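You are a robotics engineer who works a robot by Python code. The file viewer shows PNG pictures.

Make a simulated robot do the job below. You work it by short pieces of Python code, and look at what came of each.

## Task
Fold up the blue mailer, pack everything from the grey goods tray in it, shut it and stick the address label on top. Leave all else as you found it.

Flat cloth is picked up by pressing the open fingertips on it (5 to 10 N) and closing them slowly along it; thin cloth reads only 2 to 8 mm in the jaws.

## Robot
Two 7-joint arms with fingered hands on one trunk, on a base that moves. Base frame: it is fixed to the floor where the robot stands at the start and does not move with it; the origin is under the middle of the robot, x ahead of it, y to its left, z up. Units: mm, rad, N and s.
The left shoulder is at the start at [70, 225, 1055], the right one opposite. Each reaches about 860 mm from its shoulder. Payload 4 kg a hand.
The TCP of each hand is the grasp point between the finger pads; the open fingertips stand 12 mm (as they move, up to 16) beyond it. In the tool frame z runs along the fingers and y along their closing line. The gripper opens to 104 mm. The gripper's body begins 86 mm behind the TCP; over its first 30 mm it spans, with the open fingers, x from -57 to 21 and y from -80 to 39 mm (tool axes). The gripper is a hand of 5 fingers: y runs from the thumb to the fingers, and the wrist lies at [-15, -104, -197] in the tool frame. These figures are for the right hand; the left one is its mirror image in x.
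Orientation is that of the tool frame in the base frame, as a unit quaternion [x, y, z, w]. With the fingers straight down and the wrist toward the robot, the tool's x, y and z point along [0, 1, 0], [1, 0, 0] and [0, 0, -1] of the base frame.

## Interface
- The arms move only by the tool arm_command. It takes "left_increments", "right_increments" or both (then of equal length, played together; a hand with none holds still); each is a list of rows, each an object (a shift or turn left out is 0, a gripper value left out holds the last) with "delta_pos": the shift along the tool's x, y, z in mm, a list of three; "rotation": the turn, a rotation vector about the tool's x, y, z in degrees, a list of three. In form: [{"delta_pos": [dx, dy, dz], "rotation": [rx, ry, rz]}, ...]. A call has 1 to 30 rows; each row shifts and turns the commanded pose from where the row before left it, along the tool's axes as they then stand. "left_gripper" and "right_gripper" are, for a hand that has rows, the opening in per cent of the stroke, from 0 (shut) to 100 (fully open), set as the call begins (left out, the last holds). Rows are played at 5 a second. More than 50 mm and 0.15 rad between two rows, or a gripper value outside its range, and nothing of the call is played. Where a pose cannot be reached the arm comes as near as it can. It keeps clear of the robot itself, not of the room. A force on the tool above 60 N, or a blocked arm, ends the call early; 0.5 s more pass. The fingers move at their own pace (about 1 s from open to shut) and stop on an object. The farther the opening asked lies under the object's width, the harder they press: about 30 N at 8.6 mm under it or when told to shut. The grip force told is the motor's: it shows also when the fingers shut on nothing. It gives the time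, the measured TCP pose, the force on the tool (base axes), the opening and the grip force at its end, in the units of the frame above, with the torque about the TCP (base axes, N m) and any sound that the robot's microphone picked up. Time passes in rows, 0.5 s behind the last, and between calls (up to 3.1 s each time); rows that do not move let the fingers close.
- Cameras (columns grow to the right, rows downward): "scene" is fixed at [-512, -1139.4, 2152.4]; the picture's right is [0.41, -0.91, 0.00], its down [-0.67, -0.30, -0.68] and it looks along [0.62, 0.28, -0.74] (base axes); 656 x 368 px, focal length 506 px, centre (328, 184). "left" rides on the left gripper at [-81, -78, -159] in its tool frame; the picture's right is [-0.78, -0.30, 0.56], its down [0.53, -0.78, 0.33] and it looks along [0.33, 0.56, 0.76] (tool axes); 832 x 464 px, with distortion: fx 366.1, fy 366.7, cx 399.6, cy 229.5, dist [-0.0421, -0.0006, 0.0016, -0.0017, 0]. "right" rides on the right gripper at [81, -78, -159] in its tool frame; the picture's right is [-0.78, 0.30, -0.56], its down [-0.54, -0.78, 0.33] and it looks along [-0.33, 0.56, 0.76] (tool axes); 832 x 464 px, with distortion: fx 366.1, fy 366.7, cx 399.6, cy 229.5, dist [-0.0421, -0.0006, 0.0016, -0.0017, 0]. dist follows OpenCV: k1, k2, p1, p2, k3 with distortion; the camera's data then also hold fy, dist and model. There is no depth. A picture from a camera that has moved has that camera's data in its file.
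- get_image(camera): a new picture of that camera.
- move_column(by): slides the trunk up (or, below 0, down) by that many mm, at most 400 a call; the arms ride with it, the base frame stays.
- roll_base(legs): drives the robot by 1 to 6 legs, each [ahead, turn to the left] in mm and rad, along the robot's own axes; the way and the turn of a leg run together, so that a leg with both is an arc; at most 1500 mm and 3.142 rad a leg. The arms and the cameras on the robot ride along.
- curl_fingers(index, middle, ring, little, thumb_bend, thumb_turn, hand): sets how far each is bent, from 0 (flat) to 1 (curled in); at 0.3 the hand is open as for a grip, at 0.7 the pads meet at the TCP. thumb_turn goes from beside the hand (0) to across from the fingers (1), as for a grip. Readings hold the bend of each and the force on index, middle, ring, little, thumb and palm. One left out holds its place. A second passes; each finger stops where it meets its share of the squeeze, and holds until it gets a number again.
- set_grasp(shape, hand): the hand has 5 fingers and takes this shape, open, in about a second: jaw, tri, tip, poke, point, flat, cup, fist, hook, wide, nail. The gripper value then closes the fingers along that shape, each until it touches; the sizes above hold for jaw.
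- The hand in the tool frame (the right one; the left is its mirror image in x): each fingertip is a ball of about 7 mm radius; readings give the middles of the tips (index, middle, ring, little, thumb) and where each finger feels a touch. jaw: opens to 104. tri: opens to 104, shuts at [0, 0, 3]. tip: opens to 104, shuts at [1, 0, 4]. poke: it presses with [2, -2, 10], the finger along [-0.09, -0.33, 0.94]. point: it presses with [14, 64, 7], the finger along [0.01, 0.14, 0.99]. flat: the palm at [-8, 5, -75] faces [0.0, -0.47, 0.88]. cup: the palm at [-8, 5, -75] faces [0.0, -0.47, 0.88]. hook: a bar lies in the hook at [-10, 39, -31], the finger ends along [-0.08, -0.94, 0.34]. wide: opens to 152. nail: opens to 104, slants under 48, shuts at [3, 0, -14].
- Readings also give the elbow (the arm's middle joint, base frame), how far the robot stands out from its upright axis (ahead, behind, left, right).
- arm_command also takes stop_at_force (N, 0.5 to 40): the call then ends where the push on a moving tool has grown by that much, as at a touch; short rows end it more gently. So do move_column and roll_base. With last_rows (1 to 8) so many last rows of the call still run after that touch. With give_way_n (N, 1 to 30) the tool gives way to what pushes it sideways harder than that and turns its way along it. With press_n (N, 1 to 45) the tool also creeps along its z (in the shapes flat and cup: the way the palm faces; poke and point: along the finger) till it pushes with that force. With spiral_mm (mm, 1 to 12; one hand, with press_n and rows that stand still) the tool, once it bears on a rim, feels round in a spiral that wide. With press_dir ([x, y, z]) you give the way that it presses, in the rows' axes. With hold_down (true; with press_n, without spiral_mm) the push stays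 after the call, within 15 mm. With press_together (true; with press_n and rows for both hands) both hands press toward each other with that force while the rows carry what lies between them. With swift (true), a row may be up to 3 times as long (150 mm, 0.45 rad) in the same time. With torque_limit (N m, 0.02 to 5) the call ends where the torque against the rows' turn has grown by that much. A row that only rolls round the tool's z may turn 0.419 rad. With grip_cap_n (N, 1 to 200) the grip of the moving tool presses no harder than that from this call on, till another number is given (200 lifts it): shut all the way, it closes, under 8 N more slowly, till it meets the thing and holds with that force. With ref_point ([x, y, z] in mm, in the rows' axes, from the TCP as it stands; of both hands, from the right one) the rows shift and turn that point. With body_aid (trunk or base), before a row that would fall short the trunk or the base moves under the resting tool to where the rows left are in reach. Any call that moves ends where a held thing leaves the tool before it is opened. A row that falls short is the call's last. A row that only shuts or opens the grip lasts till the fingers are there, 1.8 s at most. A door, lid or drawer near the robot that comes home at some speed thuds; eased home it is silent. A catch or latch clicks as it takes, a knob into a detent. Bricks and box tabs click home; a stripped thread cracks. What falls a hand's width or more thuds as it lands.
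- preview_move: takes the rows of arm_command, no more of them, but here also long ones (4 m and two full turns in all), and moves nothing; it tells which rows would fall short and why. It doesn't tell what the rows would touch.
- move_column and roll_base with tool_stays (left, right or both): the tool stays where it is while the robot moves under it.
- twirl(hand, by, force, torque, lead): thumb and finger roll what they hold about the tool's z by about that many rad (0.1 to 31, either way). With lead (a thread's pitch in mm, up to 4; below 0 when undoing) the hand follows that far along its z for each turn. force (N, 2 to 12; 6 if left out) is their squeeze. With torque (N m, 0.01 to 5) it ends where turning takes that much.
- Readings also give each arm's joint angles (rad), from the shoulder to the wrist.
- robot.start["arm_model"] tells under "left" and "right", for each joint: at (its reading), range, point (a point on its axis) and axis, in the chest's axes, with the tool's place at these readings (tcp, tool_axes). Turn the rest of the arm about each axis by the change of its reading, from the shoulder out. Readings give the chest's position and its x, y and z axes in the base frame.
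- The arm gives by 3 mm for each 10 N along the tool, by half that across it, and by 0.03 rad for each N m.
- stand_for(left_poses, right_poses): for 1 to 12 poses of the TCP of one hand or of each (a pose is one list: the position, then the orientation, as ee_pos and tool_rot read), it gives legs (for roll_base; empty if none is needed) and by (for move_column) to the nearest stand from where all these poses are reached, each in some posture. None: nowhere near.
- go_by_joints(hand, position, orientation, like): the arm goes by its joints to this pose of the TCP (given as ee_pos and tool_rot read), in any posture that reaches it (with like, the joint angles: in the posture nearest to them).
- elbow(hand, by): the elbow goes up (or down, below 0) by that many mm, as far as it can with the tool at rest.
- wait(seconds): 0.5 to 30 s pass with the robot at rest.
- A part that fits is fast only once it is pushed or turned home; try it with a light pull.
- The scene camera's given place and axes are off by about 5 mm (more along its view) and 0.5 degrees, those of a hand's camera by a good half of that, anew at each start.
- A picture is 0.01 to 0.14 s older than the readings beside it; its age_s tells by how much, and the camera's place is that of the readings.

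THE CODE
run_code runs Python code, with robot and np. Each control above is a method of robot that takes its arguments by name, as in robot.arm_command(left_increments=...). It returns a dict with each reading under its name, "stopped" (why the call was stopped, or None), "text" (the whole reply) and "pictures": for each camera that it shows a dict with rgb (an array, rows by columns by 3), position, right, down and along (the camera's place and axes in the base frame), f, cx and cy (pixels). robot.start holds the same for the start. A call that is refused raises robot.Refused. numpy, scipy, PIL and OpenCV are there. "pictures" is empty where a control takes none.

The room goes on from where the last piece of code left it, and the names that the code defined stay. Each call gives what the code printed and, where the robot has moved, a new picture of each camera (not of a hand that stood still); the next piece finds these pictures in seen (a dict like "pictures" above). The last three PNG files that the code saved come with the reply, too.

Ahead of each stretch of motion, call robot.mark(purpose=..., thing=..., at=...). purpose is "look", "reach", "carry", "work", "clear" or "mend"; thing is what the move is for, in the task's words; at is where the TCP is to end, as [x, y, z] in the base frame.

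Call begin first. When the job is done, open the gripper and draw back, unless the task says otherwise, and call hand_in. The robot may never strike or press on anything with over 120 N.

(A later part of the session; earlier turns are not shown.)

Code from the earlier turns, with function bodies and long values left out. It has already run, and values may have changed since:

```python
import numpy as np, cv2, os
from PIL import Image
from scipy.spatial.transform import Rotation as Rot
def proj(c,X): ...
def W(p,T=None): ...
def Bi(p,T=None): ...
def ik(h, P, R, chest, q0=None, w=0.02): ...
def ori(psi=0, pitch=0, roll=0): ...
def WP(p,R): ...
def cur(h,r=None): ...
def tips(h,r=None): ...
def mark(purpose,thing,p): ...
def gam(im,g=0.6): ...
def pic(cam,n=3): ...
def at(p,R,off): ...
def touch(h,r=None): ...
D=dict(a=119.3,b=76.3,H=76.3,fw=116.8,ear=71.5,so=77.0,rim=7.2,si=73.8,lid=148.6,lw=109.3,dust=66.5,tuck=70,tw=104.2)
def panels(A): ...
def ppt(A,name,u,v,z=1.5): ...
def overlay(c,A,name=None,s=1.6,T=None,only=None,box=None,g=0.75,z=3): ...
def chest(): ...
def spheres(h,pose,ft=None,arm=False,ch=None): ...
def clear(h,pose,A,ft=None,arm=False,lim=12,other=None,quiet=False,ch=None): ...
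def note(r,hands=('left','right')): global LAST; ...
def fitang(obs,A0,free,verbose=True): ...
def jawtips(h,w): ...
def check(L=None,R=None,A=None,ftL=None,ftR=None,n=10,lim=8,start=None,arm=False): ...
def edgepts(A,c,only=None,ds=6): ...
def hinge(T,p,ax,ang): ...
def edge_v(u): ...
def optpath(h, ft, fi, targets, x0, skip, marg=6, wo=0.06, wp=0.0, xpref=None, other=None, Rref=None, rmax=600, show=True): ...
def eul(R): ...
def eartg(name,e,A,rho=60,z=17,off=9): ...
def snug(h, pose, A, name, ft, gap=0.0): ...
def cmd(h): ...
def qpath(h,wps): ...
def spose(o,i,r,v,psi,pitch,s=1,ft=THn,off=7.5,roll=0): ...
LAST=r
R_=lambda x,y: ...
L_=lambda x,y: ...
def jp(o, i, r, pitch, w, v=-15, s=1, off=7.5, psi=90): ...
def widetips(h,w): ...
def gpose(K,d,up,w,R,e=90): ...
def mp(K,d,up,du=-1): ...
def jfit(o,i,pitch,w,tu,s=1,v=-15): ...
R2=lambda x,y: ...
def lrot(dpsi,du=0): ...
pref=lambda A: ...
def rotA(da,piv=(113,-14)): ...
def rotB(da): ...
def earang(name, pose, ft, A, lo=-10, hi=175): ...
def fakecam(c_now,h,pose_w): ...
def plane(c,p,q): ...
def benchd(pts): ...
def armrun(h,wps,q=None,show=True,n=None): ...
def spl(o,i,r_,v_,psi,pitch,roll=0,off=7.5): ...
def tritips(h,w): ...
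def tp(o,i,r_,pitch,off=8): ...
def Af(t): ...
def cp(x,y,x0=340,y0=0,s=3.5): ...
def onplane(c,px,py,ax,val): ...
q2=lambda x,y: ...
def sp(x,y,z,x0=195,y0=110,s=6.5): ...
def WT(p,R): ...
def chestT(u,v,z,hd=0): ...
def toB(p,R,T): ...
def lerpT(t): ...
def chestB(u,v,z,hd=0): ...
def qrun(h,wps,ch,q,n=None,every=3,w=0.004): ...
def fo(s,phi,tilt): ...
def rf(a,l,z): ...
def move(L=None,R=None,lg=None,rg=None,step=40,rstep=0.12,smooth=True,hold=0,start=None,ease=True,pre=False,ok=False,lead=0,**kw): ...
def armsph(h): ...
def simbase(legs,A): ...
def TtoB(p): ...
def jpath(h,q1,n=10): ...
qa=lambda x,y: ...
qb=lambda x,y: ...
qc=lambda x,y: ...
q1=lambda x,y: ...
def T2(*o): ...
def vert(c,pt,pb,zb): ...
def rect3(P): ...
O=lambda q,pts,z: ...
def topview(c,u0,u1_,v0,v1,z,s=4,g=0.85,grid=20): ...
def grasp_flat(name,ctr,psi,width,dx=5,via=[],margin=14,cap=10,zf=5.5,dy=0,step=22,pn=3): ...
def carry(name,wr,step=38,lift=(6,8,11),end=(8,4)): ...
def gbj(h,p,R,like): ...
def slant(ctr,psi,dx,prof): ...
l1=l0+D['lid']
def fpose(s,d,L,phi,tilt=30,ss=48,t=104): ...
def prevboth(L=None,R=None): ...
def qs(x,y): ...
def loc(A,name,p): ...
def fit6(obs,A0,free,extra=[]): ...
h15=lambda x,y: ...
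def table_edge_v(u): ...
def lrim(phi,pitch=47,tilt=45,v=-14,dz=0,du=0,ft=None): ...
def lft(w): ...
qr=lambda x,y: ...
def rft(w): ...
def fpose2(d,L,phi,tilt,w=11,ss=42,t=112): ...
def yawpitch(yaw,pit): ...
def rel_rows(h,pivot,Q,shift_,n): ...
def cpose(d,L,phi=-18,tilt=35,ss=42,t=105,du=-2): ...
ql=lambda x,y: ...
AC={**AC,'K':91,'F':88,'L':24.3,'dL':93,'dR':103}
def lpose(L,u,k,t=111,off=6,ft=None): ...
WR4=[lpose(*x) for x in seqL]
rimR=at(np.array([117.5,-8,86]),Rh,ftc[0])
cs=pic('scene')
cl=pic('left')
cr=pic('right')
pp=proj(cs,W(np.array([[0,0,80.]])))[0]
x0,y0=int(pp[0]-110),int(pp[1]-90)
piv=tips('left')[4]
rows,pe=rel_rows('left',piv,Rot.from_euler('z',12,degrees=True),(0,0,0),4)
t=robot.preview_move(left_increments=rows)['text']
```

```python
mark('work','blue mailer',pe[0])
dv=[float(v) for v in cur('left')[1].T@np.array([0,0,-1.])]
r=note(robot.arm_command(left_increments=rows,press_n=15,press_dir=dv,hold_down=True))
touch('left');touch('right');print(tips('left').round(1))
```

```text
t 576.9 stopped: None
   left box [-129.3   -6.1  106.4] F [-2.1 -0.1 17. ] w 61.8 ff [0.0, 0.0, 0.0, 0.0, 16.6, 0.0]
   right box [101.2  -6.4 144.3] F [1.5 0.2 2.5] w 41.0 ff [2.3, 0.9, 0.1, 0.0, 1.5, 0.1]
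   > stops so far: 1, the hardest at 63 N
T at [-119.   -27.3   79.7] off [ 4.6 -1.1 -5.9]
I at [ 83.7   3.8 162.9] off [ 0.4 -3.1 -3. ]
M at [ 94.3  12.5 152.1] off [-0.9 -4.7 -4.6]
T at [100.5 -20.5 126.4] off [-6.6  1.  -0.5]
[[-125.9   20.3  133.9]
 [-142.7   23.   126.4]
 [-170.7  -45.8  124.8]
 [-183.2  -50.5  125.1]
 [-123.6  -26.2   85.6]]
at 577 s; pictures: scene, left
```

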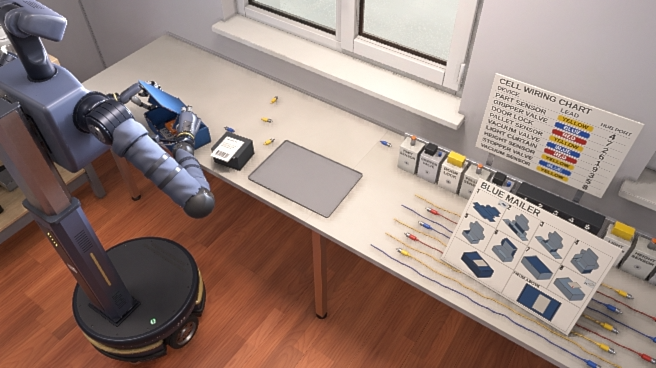

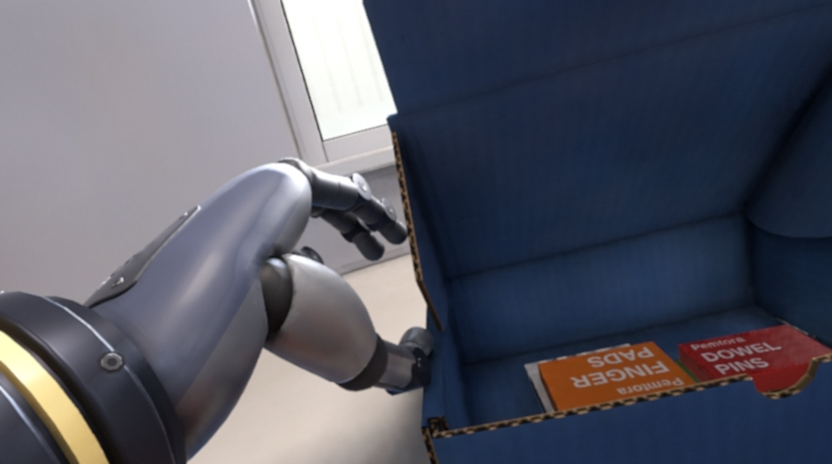

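```python
ftc=rft(52)
for w in WR4:
    T_=ftc@w[1].T+w[0]
    i=T_[0]; ang=np.degrees(np.arctan2(75-i[1],i[2]-77.5))
    print(w[0].round(1),'idx',T_[0].round(0),'mid',T_[1].round(0),'thumb',T_[4].round(0),'ang',round(ang,1),'r',np.hypot(75-i[1],i[2]-77.5).round())
for Lx in (45,55,65,75,86):
    A={**AC,'L':Lx,'dR':92,'dL':92}
    res=clear('left',cur('left'),A,np.array(LAST['left_fingertips']),arm=True,lim=12,quiet=True)
    print(Lx,' '.join('%s/%s:%.0f'%(a,b,d) for (a,b),d in sorted(res.items(),key=lambda x:x[1])[:8]))
for w,Lx in zip(WR4,(40,47,56,68,80,86)):
    A={**AC,'L':Lx,'dR':92,'dL':92}
    res=clear('right',w,A,ftc,arm=True,lim=10,quiet=True)
    print(Lx,' '.join('%s/%s:%.0f'%(a,b,d) for (a,b),d in sorted(res.items(),key=lambda x:x[1])[:8]))
print(cmd('right')[0].round(1),np.round(eul(cmd('right')[1]),1))
move(R=WR4,step=12,rstep=0.07,pre=True)
```

```text
[104.9  -7.8 141.1] idx [ 85.   6. 165.] mid [ 93.  19. 159.] thumb [116. -26. 116.] ang 38.3 r 111.0
[110.6 -12.8 133. ] idx [ 87.  -4. 156.] mid [ 94.  11. 152.] thumb [126. -27. 107.] ang 45.3 r 111.0
[115.8 -19.  120.2] idx [ 89. -16. 141.] mid [ 94.  -0. 139.] thumb [136. -28.  95.] ang 55.3 r 111.0
[119.3 -25.5 101.9] idx [ 91. -28. 120.] mid [ 94. -11. 121.] thumb [142. -30.  78.] ang 67.3 r 111.0
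[120.5 -30.4  83.9] idx [ 92. -34. 102.] mid [ 95. -17. 102.] thumb [144. -34.  60.] ang 77.3 r 111.0
[120.5 -32.4  72.5] idx [ 92. -36.  90.] mid [ 95. -19.  91.] thumb [144. -36.  49.] ang 83.3 r 111.0
45 T/rL:-1 T/oL:-1 Ttip/oL:-0 Ttip/rL:-0 T/eFL:3 T/iL:4 Ttip/iL:4 Ttip/eFL:5
55 T/rL:-1 T/oL:-1 Ttip/oL:-0 Ttip/rL:-0 T/eFL:3 T/iL:4 Ttip/iL:4 Ttip/eFL:5
65 T/rL:-1 T/oL:-1 Ttip/oL:-0 Ttip/rL:-0 T/eFL:3 T/iL:4 Ttip/iL:4 Ttip/eFL:5
75 T/rL:-1 T/oL:-1 Ttip/oL:-0 Ttip/rL:-0 T/eFL:3 T/iL:4 Ttip/iL:4 Ttip/eFL:5
86 T/rL:-1 T/oL:-1 Ttip/oL:-0 Ttip/rL:-0 T/eFL:3 T/iL:4 Ttip/iL:4 Ttip/eFL:5
40 Itip/L:-3 Ttip/dR:-1 I/L:3 Mtip/L:3 T/dR:7
47 Itip/L:-3 I/L:4 Mtip/L:4 Ttip/dR:10
56 Itip/L:-5 I/L:2 Mtip/L:3
68 Itip/L:-5 Mtip/L:1 I/L:3 Mtip/dR:9 Itip/dR:10
80 Itip/L:-1 Mtip/L:2 I/L:7 Mtip/dR:9 Itip/dR:10
86 Itip/L:-1 Mtip/L:0 I/L:8 Mtip/dR:8 M/L:10 Itip/dR:10
[100.2  -6.3 143.1] [54. 50. 25.]
12 rows: ['every row is in reach']
at 577 s; pictures: scene
```

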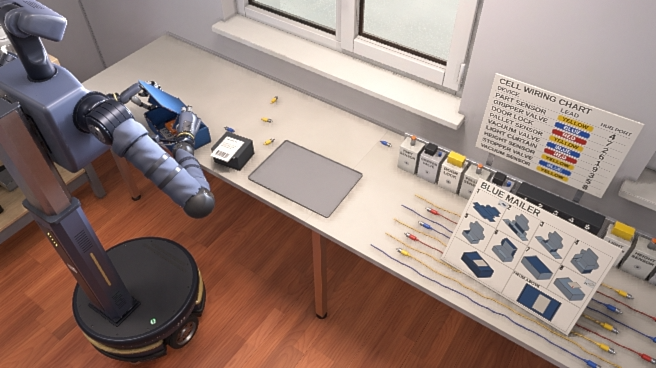

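```python
mark('work','blue mailer',WR4[-1][0])
r=move(R=WR4,rg=50,step=10,rstep=0.06,stop_at_force=15,ok=True)
touch('left');touch('right');print(tips('right').round(1));print(LAST['right_joint angles'] if 'right_joint angles' in LAST else [k for k in LAST])
```

```text
t 581.3 stopped: None
   left box [-130.7   -7.5  106.2] F [-0.8  0.6 14.3] w 62.2 ff [0.0, 0.0, 0.0, 0.0, 14.1, 0.0]
   right box [121.9 -31.3  73.1] F [-0.2  1.   2.2] w 50.4 ff [0.0, 2.4, 0.0, 0.1, 0.1, 0.0]
   > stops so far: 1, the hardest at 63 N
T at [-120.   -30.1   79.2] off [ 4.8 -2.9 -7. ]
M at [ 91.  -20.8  85.3] off [-4.8 -3.2 -5.7]
[[ 92.1 -34.7  92.4]
 [ 95.9 -17.6  91. ]
 [169.5 -14.7 116.4]
 [177.5  -3.4 120.6]
 [143.1 -35.5  51.1]]
[0.843, 1.096, -1.777, 2.011, -2.089, -0.346, 2.927]
at 581 s; pictures: scene, right
```

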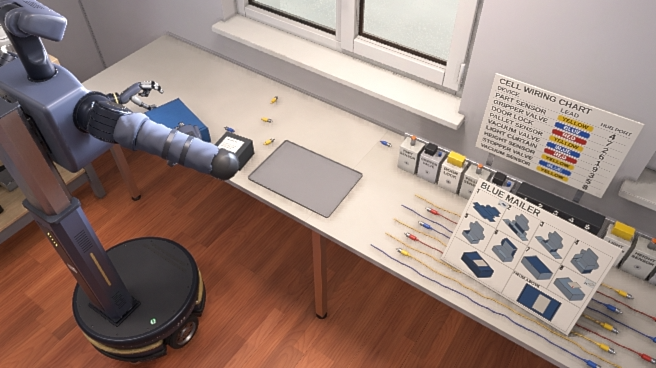

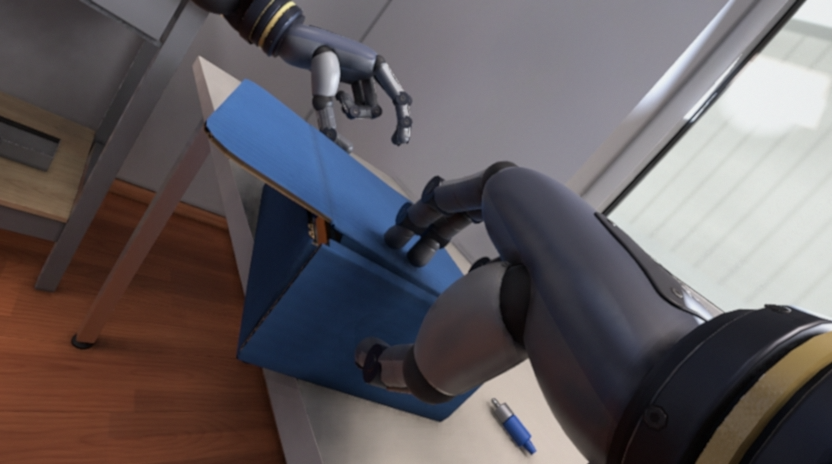

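```python
AC.update(L=86,dL=90,dR=90,T=0)
cl=pic('left');cr=pic('right')
overlay(cl,AC,'l.png',s=1.6,only=['L','T','F','rL','rR','oL'])
overlay(cr,AC,'r.png',s=1.6,only=['L','T','F','rL','rR','oR'])
```

```text
at 581 s; pictures: l.png, r.png
```

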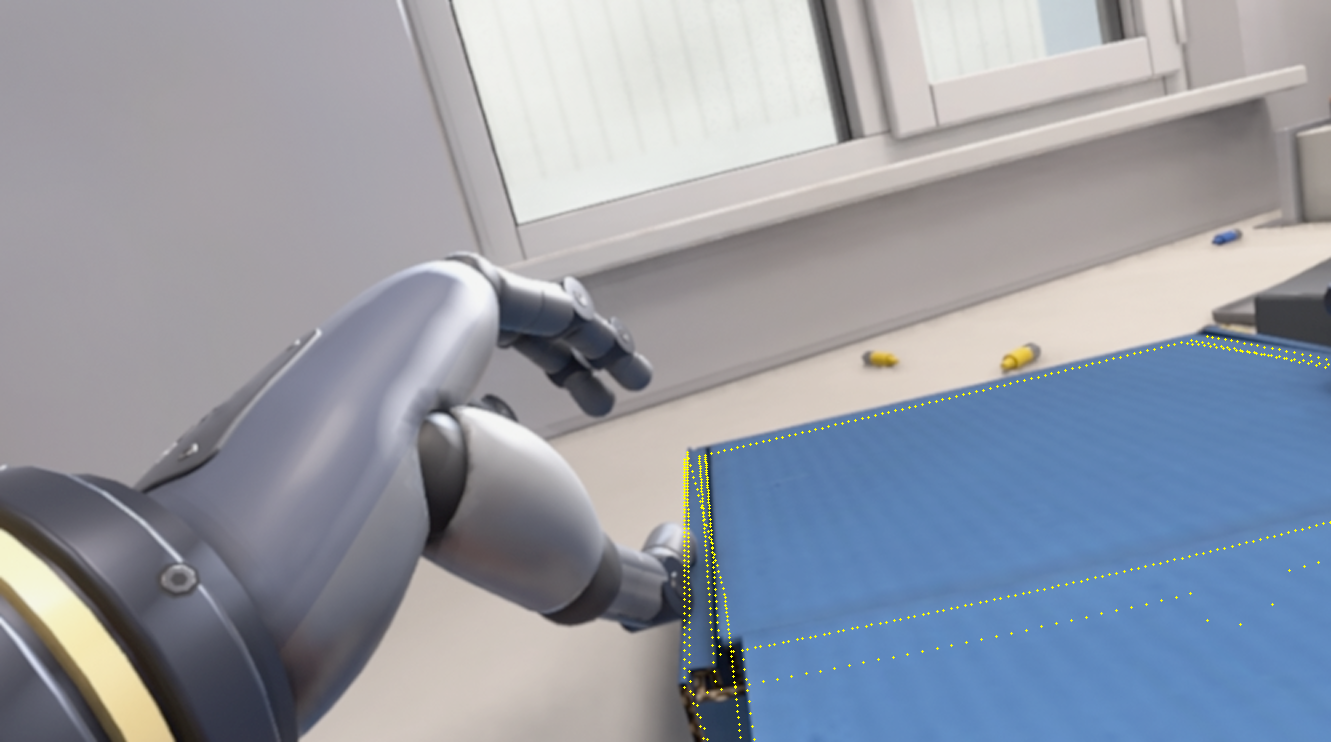

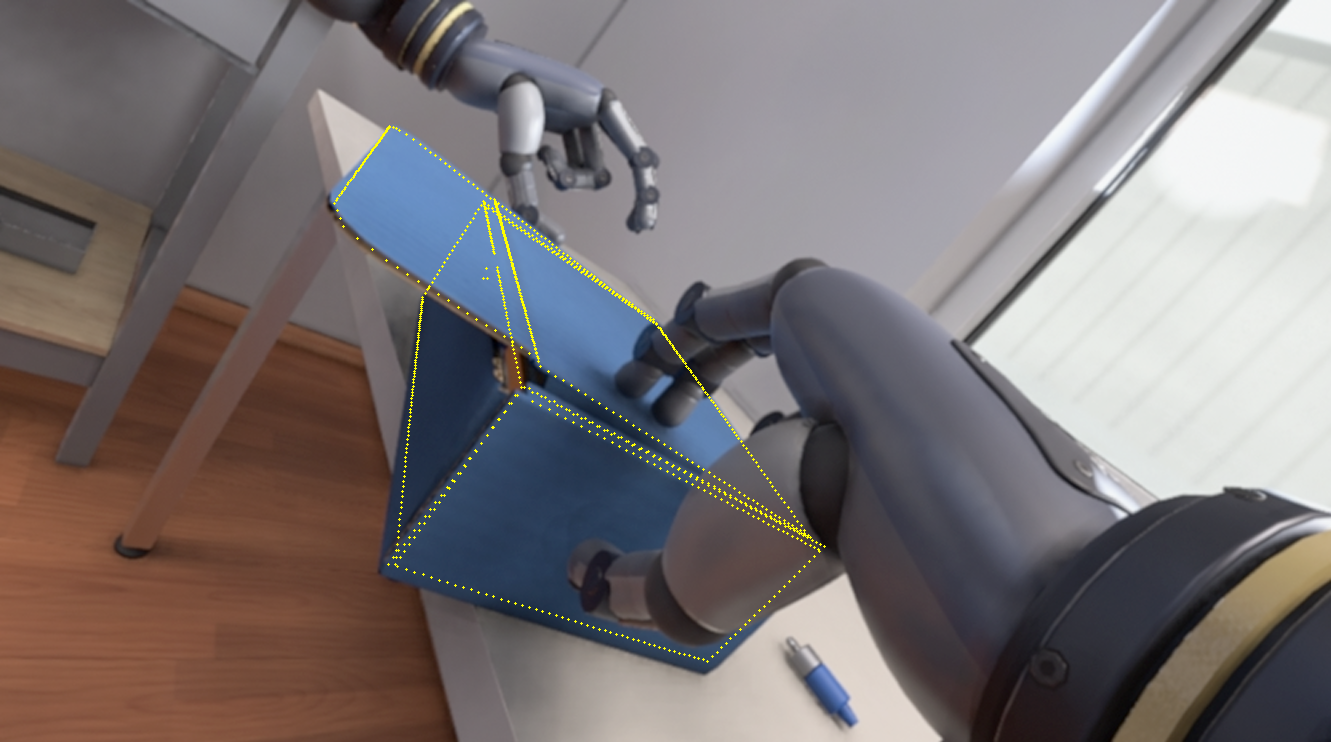

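```python
from scipy.optimize import brentq
def Lwall(T,F=88):
    A={**AC,'F':F};c=ppt(A,'F',30,-D['b']-D['H'],0)
    f=lambda L:(np.linalg.inv(panels({**A,'L':L,'T':T})['T'][0])@np.r_[c,1])[2]-3
    Ls=np.arange(92,60,-0.5)
    for a in Ls:
        if f(a)>0: return a
print(ppt(AC,'F',30,-D['b']-D['H'],0).round(1),ppt(AC,'F',30,-D['b']-D['H'],3).round(1))
print([(T,Lwall(T)) for T in (0,20,40,53,60,70,80,88)])
ftj=jawtips('left',104);ftj[4]=[0,-60,2]
def tpose(L,T,p,r=58,u=30,psi=-12,pen=0,ft=ftj):
    A={**AC,'L':L,'T':T};c=ppt(A,'T',u,l1+r,-8+pen)
    return at(c,ori(psi,p,0),ft[4])
seq=[(88,0,5),(88,20,12),(87,40,19),(85,55,23),(81.5,70,25),(76,80,25),(70,87,25),(63,94,25),(59,101,25),(60,104,25),(66,104,25)]
q=np.array(LAST['left_joint angles'])
for L_,T_,p in seq:
    w=tpose(L_,T_,p);A={**AC,'L':L_,'T':T_}
    q,e1,e2,pts=ik('left',*WP(*w),chest(),q,w=0.004)
    res=clear('left',w,A,ftj,lim=10,quiet=True,other=spheres('right',rimR,rft(50)))
    tp=ftj@w[1].T+w[0]
    print(L_,T_,w[0].round(),'th',tp[4].round(),'idx',tp[0].round(),'tip',ppt(A,'T',30,l1+70,0).round(),q.round(2),round(e1),round(e2),'wr',Bi(pts[5]).round(),'|',' '.join('%s/%s:%.0f'%(a,b,d) for (a,b),d in sorted(res.items(),key=lambda x:x[1])[:6]))
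```

```text
[ 30.  -80.2  77.4] [ 30.  -77.2  77.5]
[(0, np.float64(88.0)), (20, np.float64(87.0)), (40, np.float64(86.0)), (53, np.float64(84.5)), (60, np.float64(83.5)), (70, np.float64(81.5)), (80, np.float64(77.5)), (88, np.float64(72.0))]
88 0 [ 42. -73.  98.] th [  30. -131.   90.] idx [ 61. -17.  99.] tip [  30. -144.   83.] [ 0.66  0.53 -1.36  2.3   0.16 -1.45  1.02] 0 0 wr [   3. -189.  285.] | Ttip/T:0 T/T:9
88 20 [ 42. -74.  84.] th [  30. -131.   70.] idx [ 60. -18.  93.] tip [  30. -140.   58.] [ 0.36  0.53 -1.19  2.3  -0.09 -1.31  0.86] 0 0 wr [  -2. -211.  256.] | Ttip/T:1 Mtip/L:5 Itip/L:5 T/T:9 Rtip/L:10
87 40 [ 42. -70.  76.] th [  30. -125.   54.] idx [ 59. -15.  91.] tip [  30. -129.   41.] [ 0.17  0.53 -1.09  2.27 -0.26 -1.12  0.8 ] 0 0 wr [  -7. -226.  228.] | Ttip/T:1 Mtip/L:2 Itip/L:2 Rtip/L:7 T/T:9 I/L:10
85 55 [ 41. -64.  74.] th [  30. -117.   49.] idx [ 59. -10.  93.] tip [  30. -118.   34.] [ 0.09  0.52 -1.03  2.25 -0.34 -1.01  0.79] 0 0 wr [  -9. -230.  215.] | Ttip/T:0 Itip/L:2 Mtip/L:2 Rtip/L:6 I/L:9 T/T:9
81.5 70 [ 41. -55.  77.] th [  30. -107.   50.] idx [58. -2. 98.] tip [  30. -106.   35.] [ 0.07  0.5  -1.    2.23 -0.36 -0.96  0.77] 0 0 wr [ -11. -226.  212.] | Ttip/T:0 Itip/L:2 Mtip/L:3 Rtip/L:7 T/T:9 I/L:9
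76 80 [ 41. -49.  88.] th [  30. -101.   61.] idx [ 58.   4. 110.] tip [ 30. -98.  47.] [ 0.09  0.48 -0.98  2.25 -0.32 -0.99  0.74] 0 0 wr [ -11. -220.  223.] | Ttip/T:0 Itip/L:7 Mtip/L:8 T/T:8
70 87 [ 41. -43. 103.] th [ 30. -96.  76.] idx [ 58.   9. 124.] tip [ 30. -93.  61.] [ 0.11  0.47 -0.97  2.27 -0.28 -1.04  0.71] 0 0 wr [ -11. -214.  237.] | Ttip/T:0 T/T:8 Ttip/F:8
63 94 [ 41. -36. 119.] th [ 30. -89.  92.] idx [ 58.  16. 141.] tip [ 30. -86.  78.] [ 0.15  0.45 -0.96  2.3  -0.23 -1.09  0.68] 0 0 wr [ -11. -207.  254.] | Ttip/T:0 T/T:8 Ttip/F:9
59 101 [ 41. -29. 127.] th [ 30. -81. 100.] idx [ 58.  24. 148.] tip [ 30. -78.  86.] [ 0.19  0.44 -0.95  2.29 -0.2  -1.11  0.67] 0 0 wr [ -11. -200.  262.] | Ttip/T:1 T/T:8
60 104 [ 41. -27. 123.] th [ 30. -79.  96.] idx [ 58.  26. 144.] tip [ 30. -74.  82.] [ 0.19  0.44 -0.96  2.28 -0.21 -1.1   0.68] 0 0 wr [ -11. -198.  258.] | Ttip/T:0 T/T:7 Ttip/F:9
66 104 [ 41. -28. 107.] th [ 30. -80.  80.] idx [ 58.  25. 128.] tip [ 30. -74.  67.] [ 0.17  0.45 -0.97  2.24 -0.24 -1.05  0.7 ] 0 0 wr [ -11. -199.  242.] | Ttip/F:-6 Ttip/T:1 T/F:2 T/T:7
at 581 s; pictures: none, as the robot has not moved
```

```python
fte=np.array([[-6,76,-1],[11,76,-1],[28,76,-4],[43,70,-24],[0,-68,-2.]])
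ftr=np.array(LAST['right_fingertips'])
for u,psi in ((40,-5),(50,0),(50,5),(55,5),(60,8)):
    w=tpose(87,0,1,r=60,u=u,psi=psi,ft=fte);A={**AC,'L':87,'T':0}
    q,e1,e2,pts=ik('left',*WP(*w),chest(),np.array([0.66,0.53,-1.36,2.3,0.16,-1.45,1.02]),w=0.004)
    res=clear('left',w,A,fte,lim=25,quiet=True,other=spheres('right',cur('right'),ftr))
    print(u,psi,w[0].round(),q.round(2),round(e1),round(e2),'wr',Bi(pts[5]).round(),'|',' '.join('%s/%s:%.0f'%(a,b,d) for (a,b),d in sorted(res.items(),key=lambda x:x[1]) if b=='other'))
    w=tpose(85,55,18,r=60,u=u,psi=psi,ft=fte)
    q,e1,e2,pts=ik('left',*WP(*w),chest(),q,w=0.004);print('    ',q.round(2),round(e1),round(e2),'wr',Bi(pts[5]).round())
print([ (j['range']) for j in robot.start['arm_model']['left']['joints']] if 'joints' in robot.start['arm_model']['left'] else robot.start['arm_model']['left'])
```

```text
40 -5 [ 46. -65.  93.] [ 0.77  0.46 -1.43  2.23  0.23 -1.56  1.19] 0 0 wr [  22. -172.  289.] | I/other:11 Itip/other:17
     [ 0.39  0.5  -1.31  2.2  -0.32 -1.29  1.09] 0 0 wr [  17. -211.  222.]
50 0 [ 50. -65.  93.] [ 0.85  0.42 -1.52  2.22  0.23 -1.62  1.34] 0 0 wr [  35. -173.  289.] | I/other:12 Itip/other:20
     [ 0.45  0.46 -1.4   2.18 -0.36 -1.41  1.2 ] 0 0 wr [  35. -213.  222.]
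50 5 [ 44. -65.  93.] [ 0.76  0.41 -1.44  2.22  0.17 -1.7   1.33] 0 0 wr [  39. -174.  289.] | I/other:23
     [ 0.38  0.42 -1.34  2.17 -0.42 -1.46  1.19] 0 0 wr [  43. -214.  222.]
55 5 [ 49. -65.  93.] [ 0.67  0.38 -1.37  2.21  0.12 -1.72  1.25] 0 0 wr [  44. -174.  289.] | I/other:18
     [ 0.44  0.42 -1.4   2.16 -0.4  -1.5   1.24] 0 0 wr [  48. -214.  222.]
60 8 [ 51. -66.  93.] [ 0.64  0.35 -1.34  2.2   0.08 -1.77  1.26] 0 0 wr [  51. -175.  289.] | I/other:19
     [ 0.41  0.38 -1.39  2.15 -0.44 -1.54  1.25] 0 0 wr [  58. -214.  222.]
{'at': [1.20847, 0.86499, -0.55152, 2.22058, 1.15454, -2.0101, 0.94021], 'range': [[-1.15192, 2.96706], [-0.40143, 2.56563], [-2.56563, 2.56563], [0.03491, 2.51327], [-2.86234, 2.86234], [-2.00713, 2.00713], [-3.00197, 3.00197]], 'point': [[69.8, 155.0, 0.1], [69.8, 225.0, 0.1], [129.9, 300.3, -22.7], [283.5, 469.3, -62.6], [318.2, 404.8, 7.2], [354.1, 250.7, 146.5], [387.2, 250.7, 102.5]], 'axis': [[0.0, -1.0, 0.0], [0.3543, 0.0, 0.9351], [-0.6066, -0.7611, 0.2298], [0.4206, -0.5525, -0.7196], [-0.1702, 0.731, -0.6608], [-0.645, -0.5896, -0.4862], [-0.6019, 0.0, 0.7986]], 'slides': [False, False, False, False, False, False, False], 'tcp': [458.5, 235.7, -50.8], 'tool_axes': [[0.0001, 1.0, 0.0001], [1.0, -0.0001, 0.0001], [0.0001, 0.0001, -1.0]]}
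at 581 s; pictures: none, as the robot has not moved
```

```python
U0,PS=52,3
hov=tpose(87,0,1,r=60,u=U0,psi=PS,ft=fte);hov=(hov[0]+[-4,0,30],hov[1])
p0,R0=cur('left')
WL=[(p0+[0,-2,22],R0),(np.array([-85,-25,135.]),ori(-6,36,-15)),(np.array([-10,-52,132.]),ori(0,13,-4)),hov]
ftl=lft(58)
check(L=WL,A=AC,ftL=ftl,ftR=ftr,n=14,lim=15,arm=True)
move(L=WL,step=35,rstep=0.11,pre=True)
qrun('left',[cur('left')]+WL,chest(),np.array(LAST['left_joint angles']),n=16,every=2)
```

```text
1 left [-131.   -9.  124.] Ttip/oL:9 Ttip/rL:10 T/oL:10 Ttip/L:10 Ttip/dL:10 T/rL:10
2 left [-128.  -12.  131.] Ttip/dL:14 Ttip/L:14
3 left [-116.  -16.  133.] Ttip/dL:14 Ttip/L:15
10 rows: ['every row is in reach']
  [-131.   -8.  106.] [ 0.31  1.04 -1.17  1.99 -1.38 -0.61  2.59] 0 0 elb [-369. -440.  277.] wr [-197. -218.  144.]
  [-127.  -12.  131.] [ 0.02  0.97 -0.74  2.11 -1.06 -0.39  2.14] 0 0 elb [-345. -481.  251.] wr [-193. -220.  181.]
  [-101.  -20.  134.] [-0.1   0.82 -0.55  2.22 -0.31 -0.42  1.24] 0 0 elb [-309. -495.  215.] wr [-164. -221.  210.]
  [-77. -28. 135.] [ 0.03  0.83 -0.7   2.3  -0.2  -0.66  1.14] 0 0 elb [-318. -469.  217.] wr [-135. -219.  235.]
  [-57. -36. 135.] [ 0.12  0.77 -0.78  2.36 -0.1  -0.9   1.01] 0 0 elb [-309. -444.  205.] wr [-106. -215.  258.]
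  [-37. -43. 134.] [ 0.17  0.65 -0.81  2.39 -0.04 -1.15  0.89] 0 0 elb [-285. -419.  184.] wr [ -76. -209.  279.]
  [-14. -51. 132.] [ 0.25  0.53 -0.88  2.39 -0.02 -1.39  0.83] 0 0 elb [-258. -384.  168.] wr [ -43. -200.  296.]
  [ 13. -58. 129.] [ 0.44  0.45 -1.06  2.35  0.02 -1.62  0.95] 0 0 elb [-249. -328.  177.] wr [  -6. -188.  310.]
  [ 44. -65. 123.] [ 0.77  0.39 -1.37  2.27  0.23 -1.76  1.27] 0 0 elb [-254. -242.  228.] wr [  35. -174.  319.]
at 581 s; pictures: scene
```

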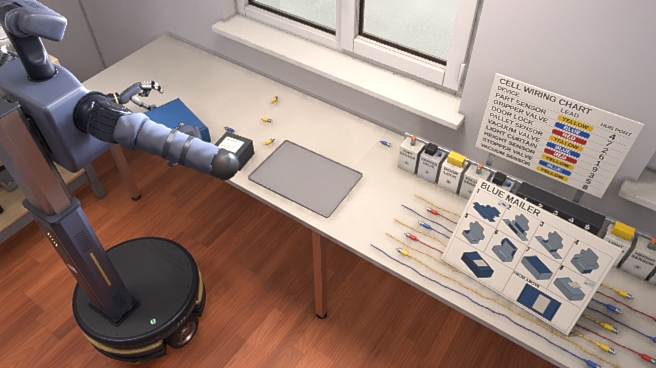

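```python
mark('reach','blue mailer',hov[0])
r=move(L=WL,step=30,rstep=0.095)
r=note(robot.curl_fingers(index=0.2,middle=0.2,ring=0.2,little=0.2,thumb_bend=0.22,thumb_turn=1,hand='left'))
print(r['left_fingertips'],r['left_bend'],r['left_joint angles']);print(tips('left').round(1));touch('right')
cl=pic('left');cr=pic('right')
overlay(cl,AC,'l.png',s=1.6,only=['L','T','F','rL','rR'])
overlay(cr,AC,'r.png',s=1.6,only=['L','T','F','rL','rR','oR'])
```

```text
t 584.0 stopped: None
   left box [ 46.5 -66.3 123. ] F [-0.2  0.1  0.7] w 59.4 ff [0.0, 0.0, 0.0, 0.0, 0.0, 0.0]
   right box [122.  -30.9  72.9] F [0.9 0.5 1.7] w 48.5 ff [0.0, 1.7, 0.0, 0.0, 0.0, 0.0]
   > stops so far: 1, the hardest at 63 N
t 585.3 stopped: None
   left box [ 46.  -66.4 122.6] F [-1.  -0.   0.1] w 122.7 ff [0.0, 0.1, 0.1, 0.0, 0.0, 0.0]
   right box [121.7 -30.7  72.9] F [0.6 2.1 2. ] w 48.5 ff [0.0, 1.2, 0.1, 0.0, 0.0, 0.2]
   > stops so far: 1, the hardest at 63 N
[[-8.0, 71.0, -2.4], [11.1, 76.0, 1.1], [27.4, 10.3, -22.5], [38.2, 3.7, -34.6], [0.0, -66.3, -0.7]] [0.22, 0.2, 0.75, 0.78, 0.26, 0.97] [1.016, 0.408, -1.581, 2.276, 0.375, -1.698, 1.497]
[[  50.4    4.9  125.3]
 [  31.1    9.   121.8]
 [  18.1  -57.6  145.1]
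 [   7.6  -64.8  157.2]
 [  49.3 -132.6  123. ]]
M at [ 91.3 -20.3  83.4] off [-6.1 -3.3 -6.2]
at 585 s; pictures: scene, left, l.png, r.png
```

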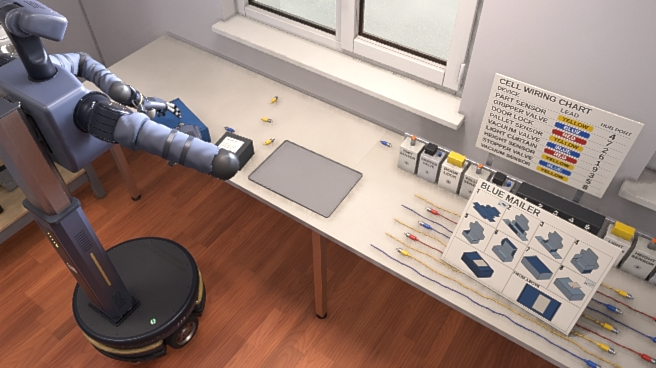

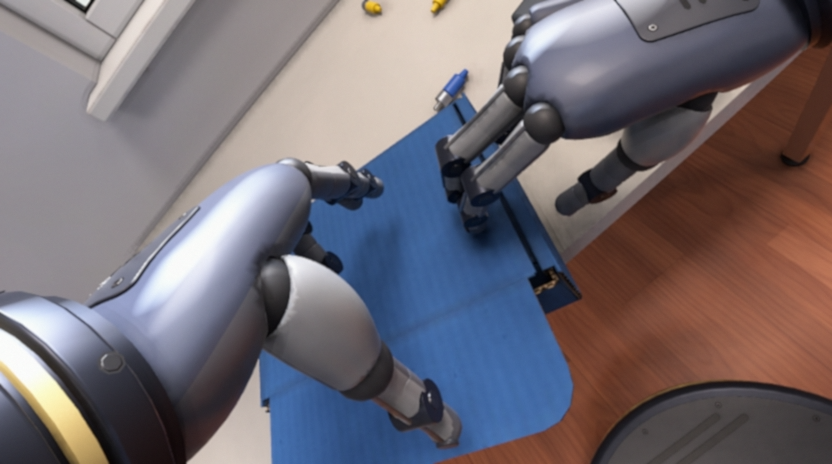

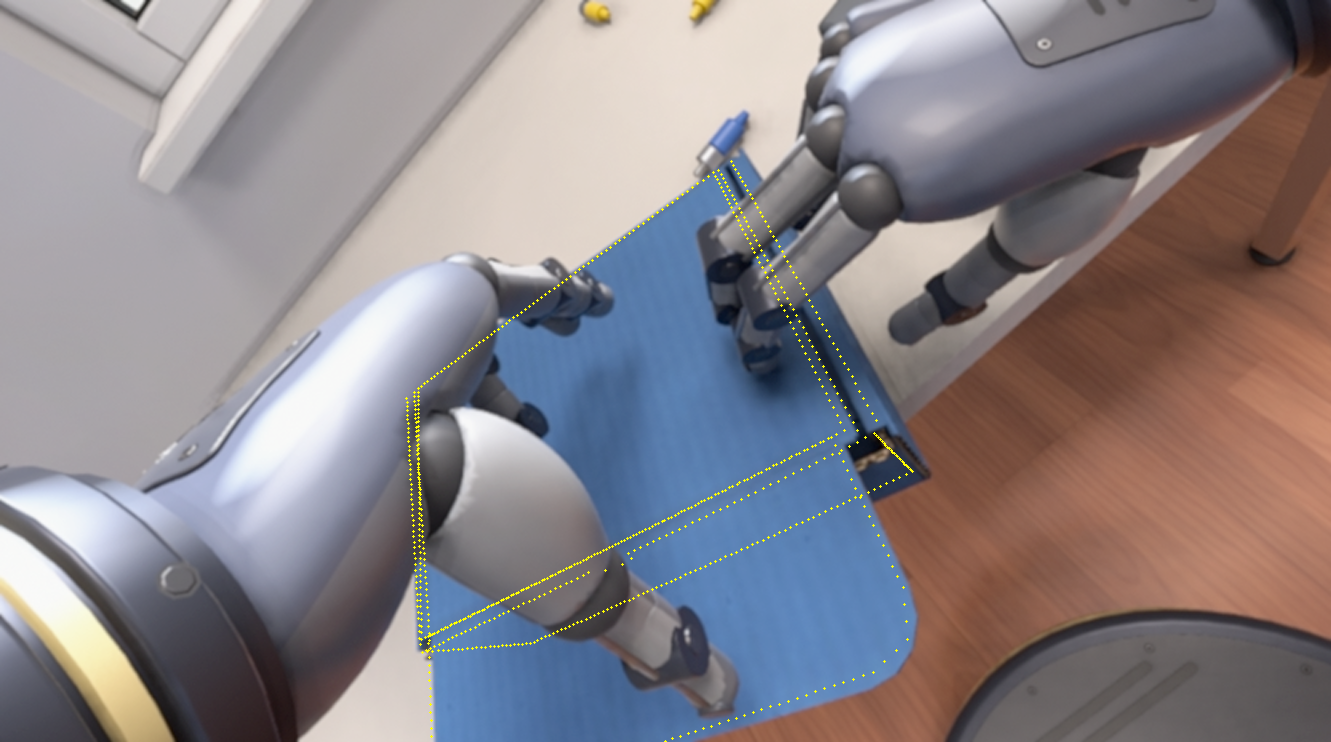

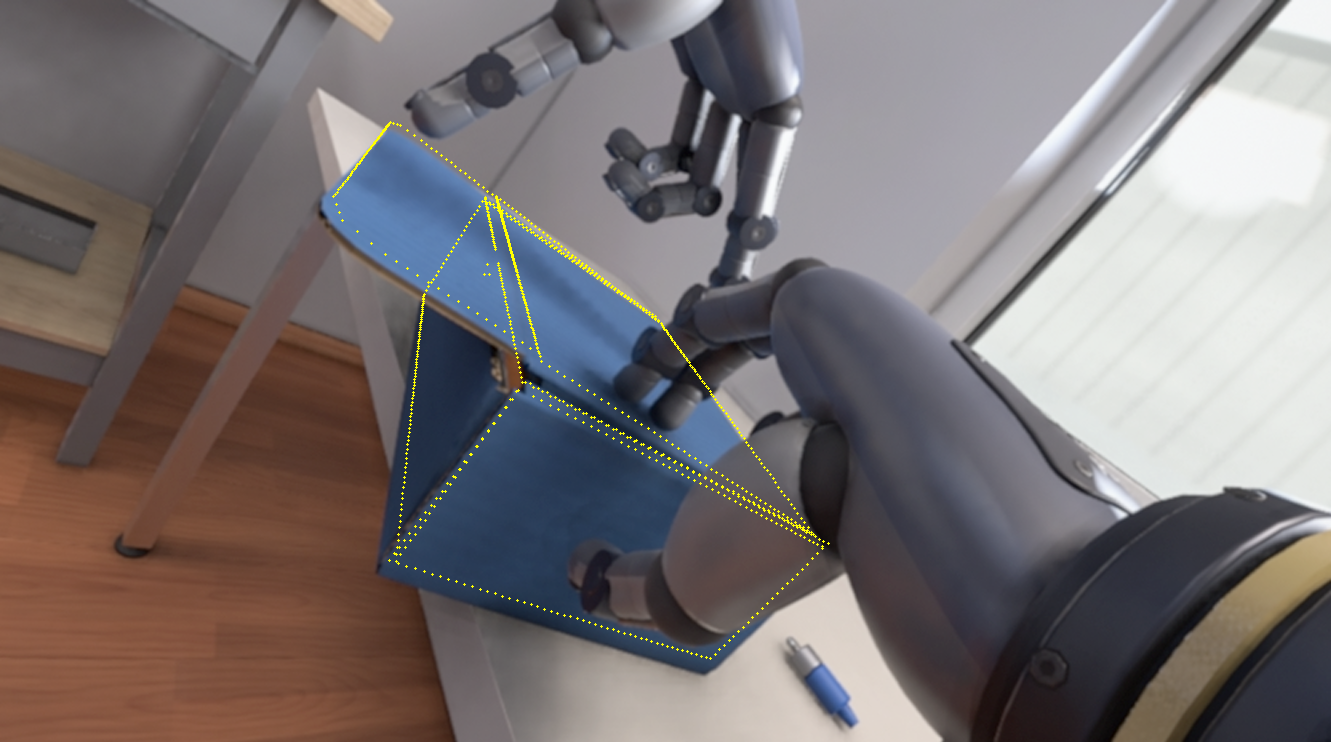

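```python
r=robot.get_image(camera='left');print([k for k in r]);print(r['text'][:1500])
cl=pic('left');cr=pic('right')
overlay(cl,AC,'l.png',s=5,only=['L','T','F','rL','rR','oR'],box=(400,200,640,460),z=0)
overlay(cl,AC,'l2.png',s=5,only=['L','T','F','rL','rR','oR','oL'],box=(220,60,500,260),z=0)
overlay(cr,AC,'r.png',s=4,only=['L','T','F','rL','rR','oR'],box=(180,40,520,440),z=0)
```

```text
['stopped', 'text', 'taken', 'pictures']
taken
at 585 s; pictures: l.png, l2.png, r.png
```

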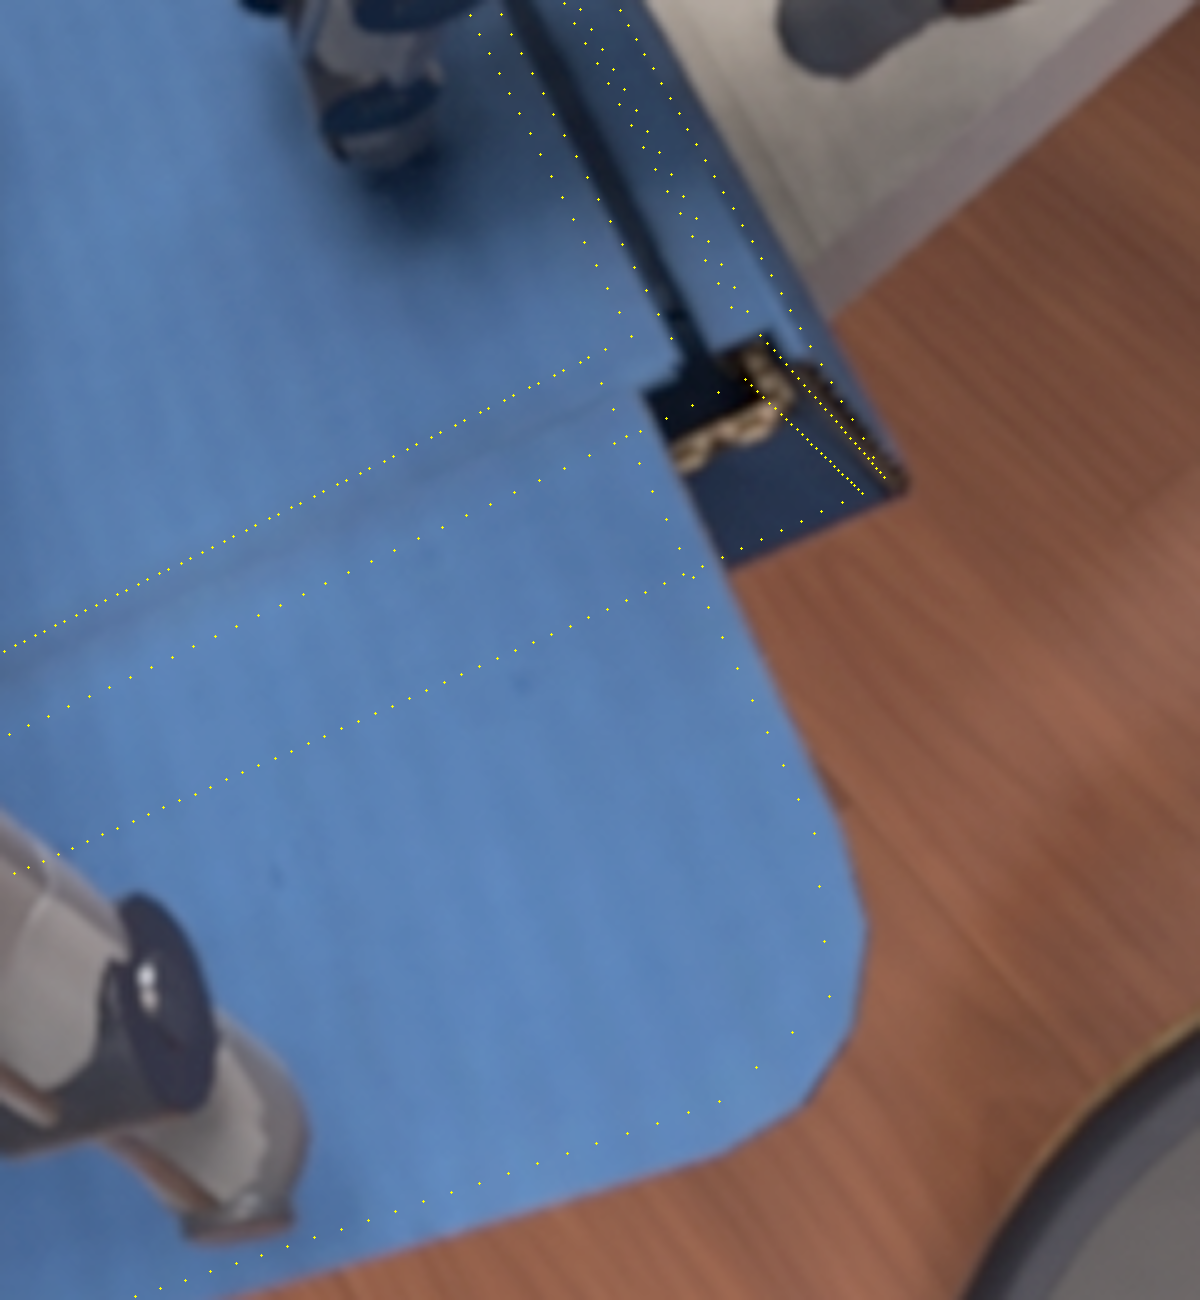

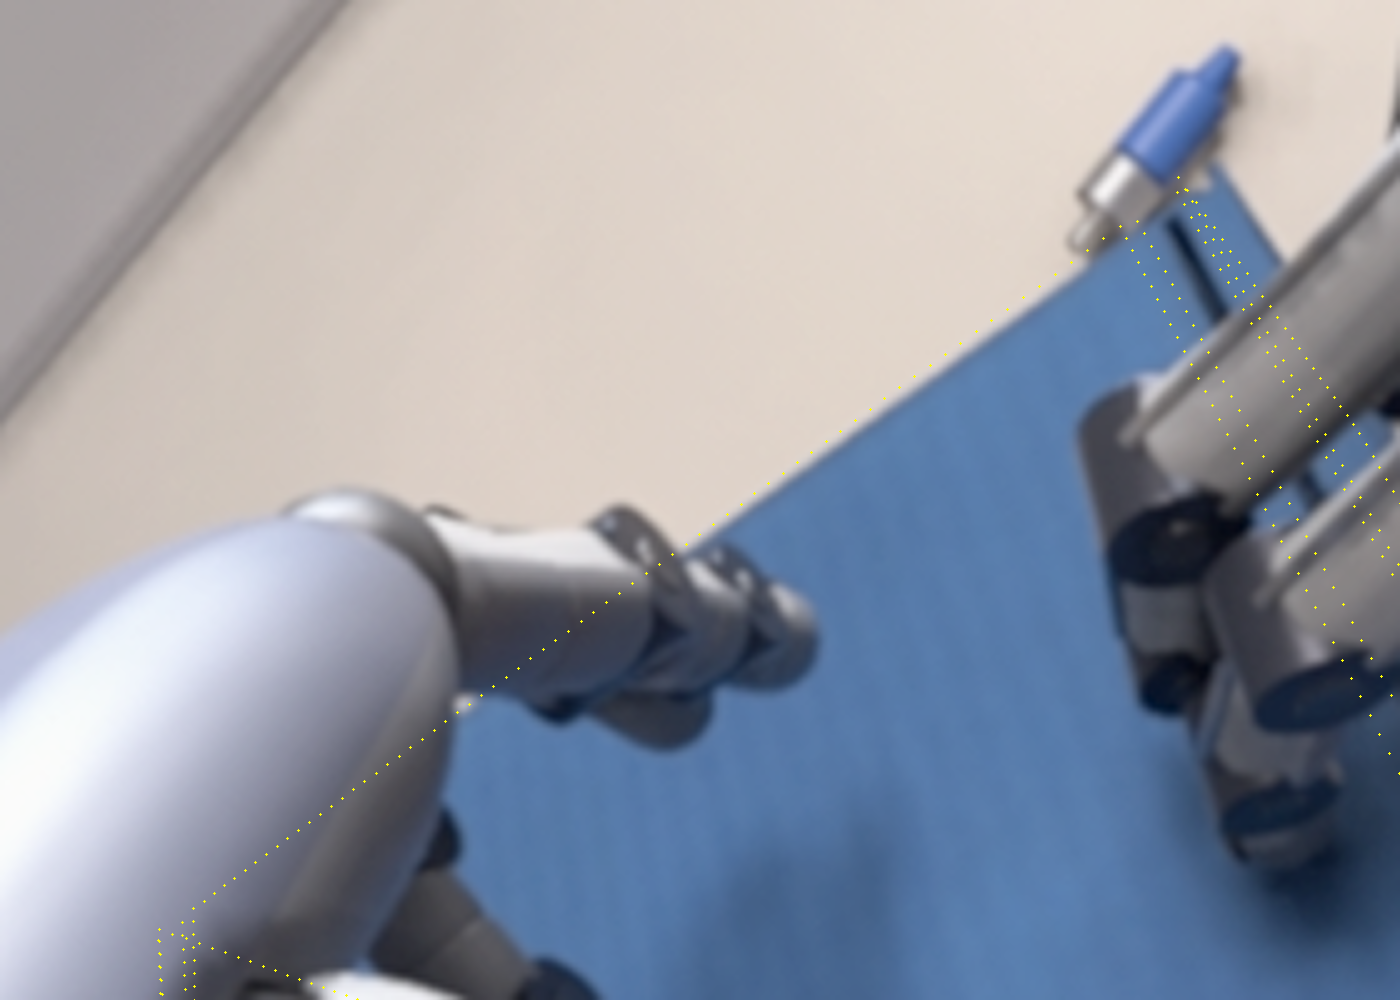

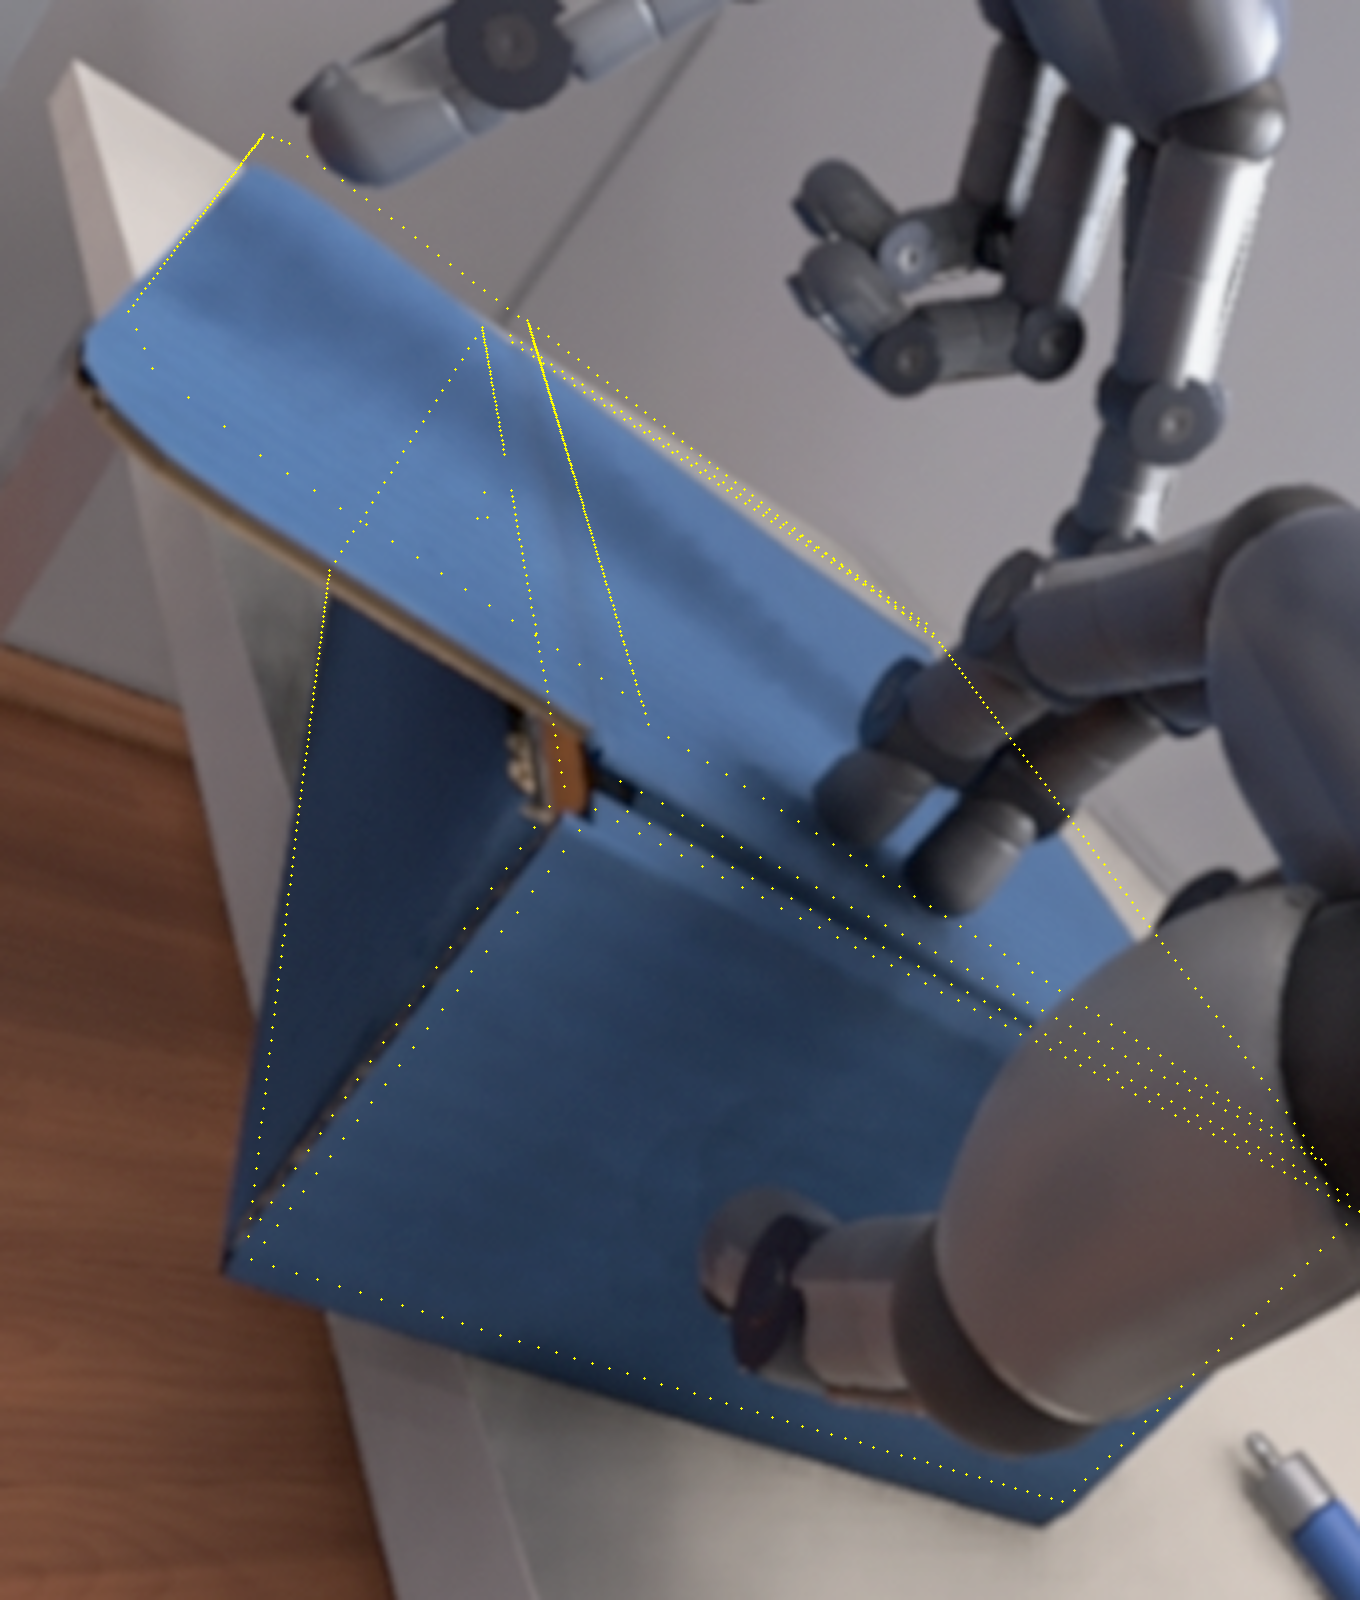

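```python
obs=[(cl,('T',104.2,l1,0),cp(638,387,400,200,5)),(cl,('base',122,-78,0),cp(905,490,400,200,5)),(cl,('oR',119.3+78,76.8,0),cp(1215,163,220,60,5)),
(cr,('base',122,-78,0),cp(226,1275,180,40,4)),(cr,('base',122,78,0),cp(1043,1525,180,40,4)),(cr,('T',104.2,l1,0),cp(592,730,180,40,4))]
Af=fitang(obs,{**AC,'du':0,'dv':0,'da':0},['du','dv','da','L'])
overlay(cl,Af,'l.png',s=3,only=['L','T','F','rL','rR','oR','oL'],box=(230,60,640,464),z=0)
overlay(cr,Af,'r.png',s=3,only=['L','T','F','rL','rR','oR'],box=(180,40,540,440),z=0)
```

```text
{'du': 2.4, 'dv': -1.1, 'da': -0.8, 'L': 88.3} res [-2.3  0.2  2.8  1.2 -2.7  1.4 -3.1 -0.7  4.7  1.   1.1  1.6]
at 585 s; pictures: l.png, r.png
```

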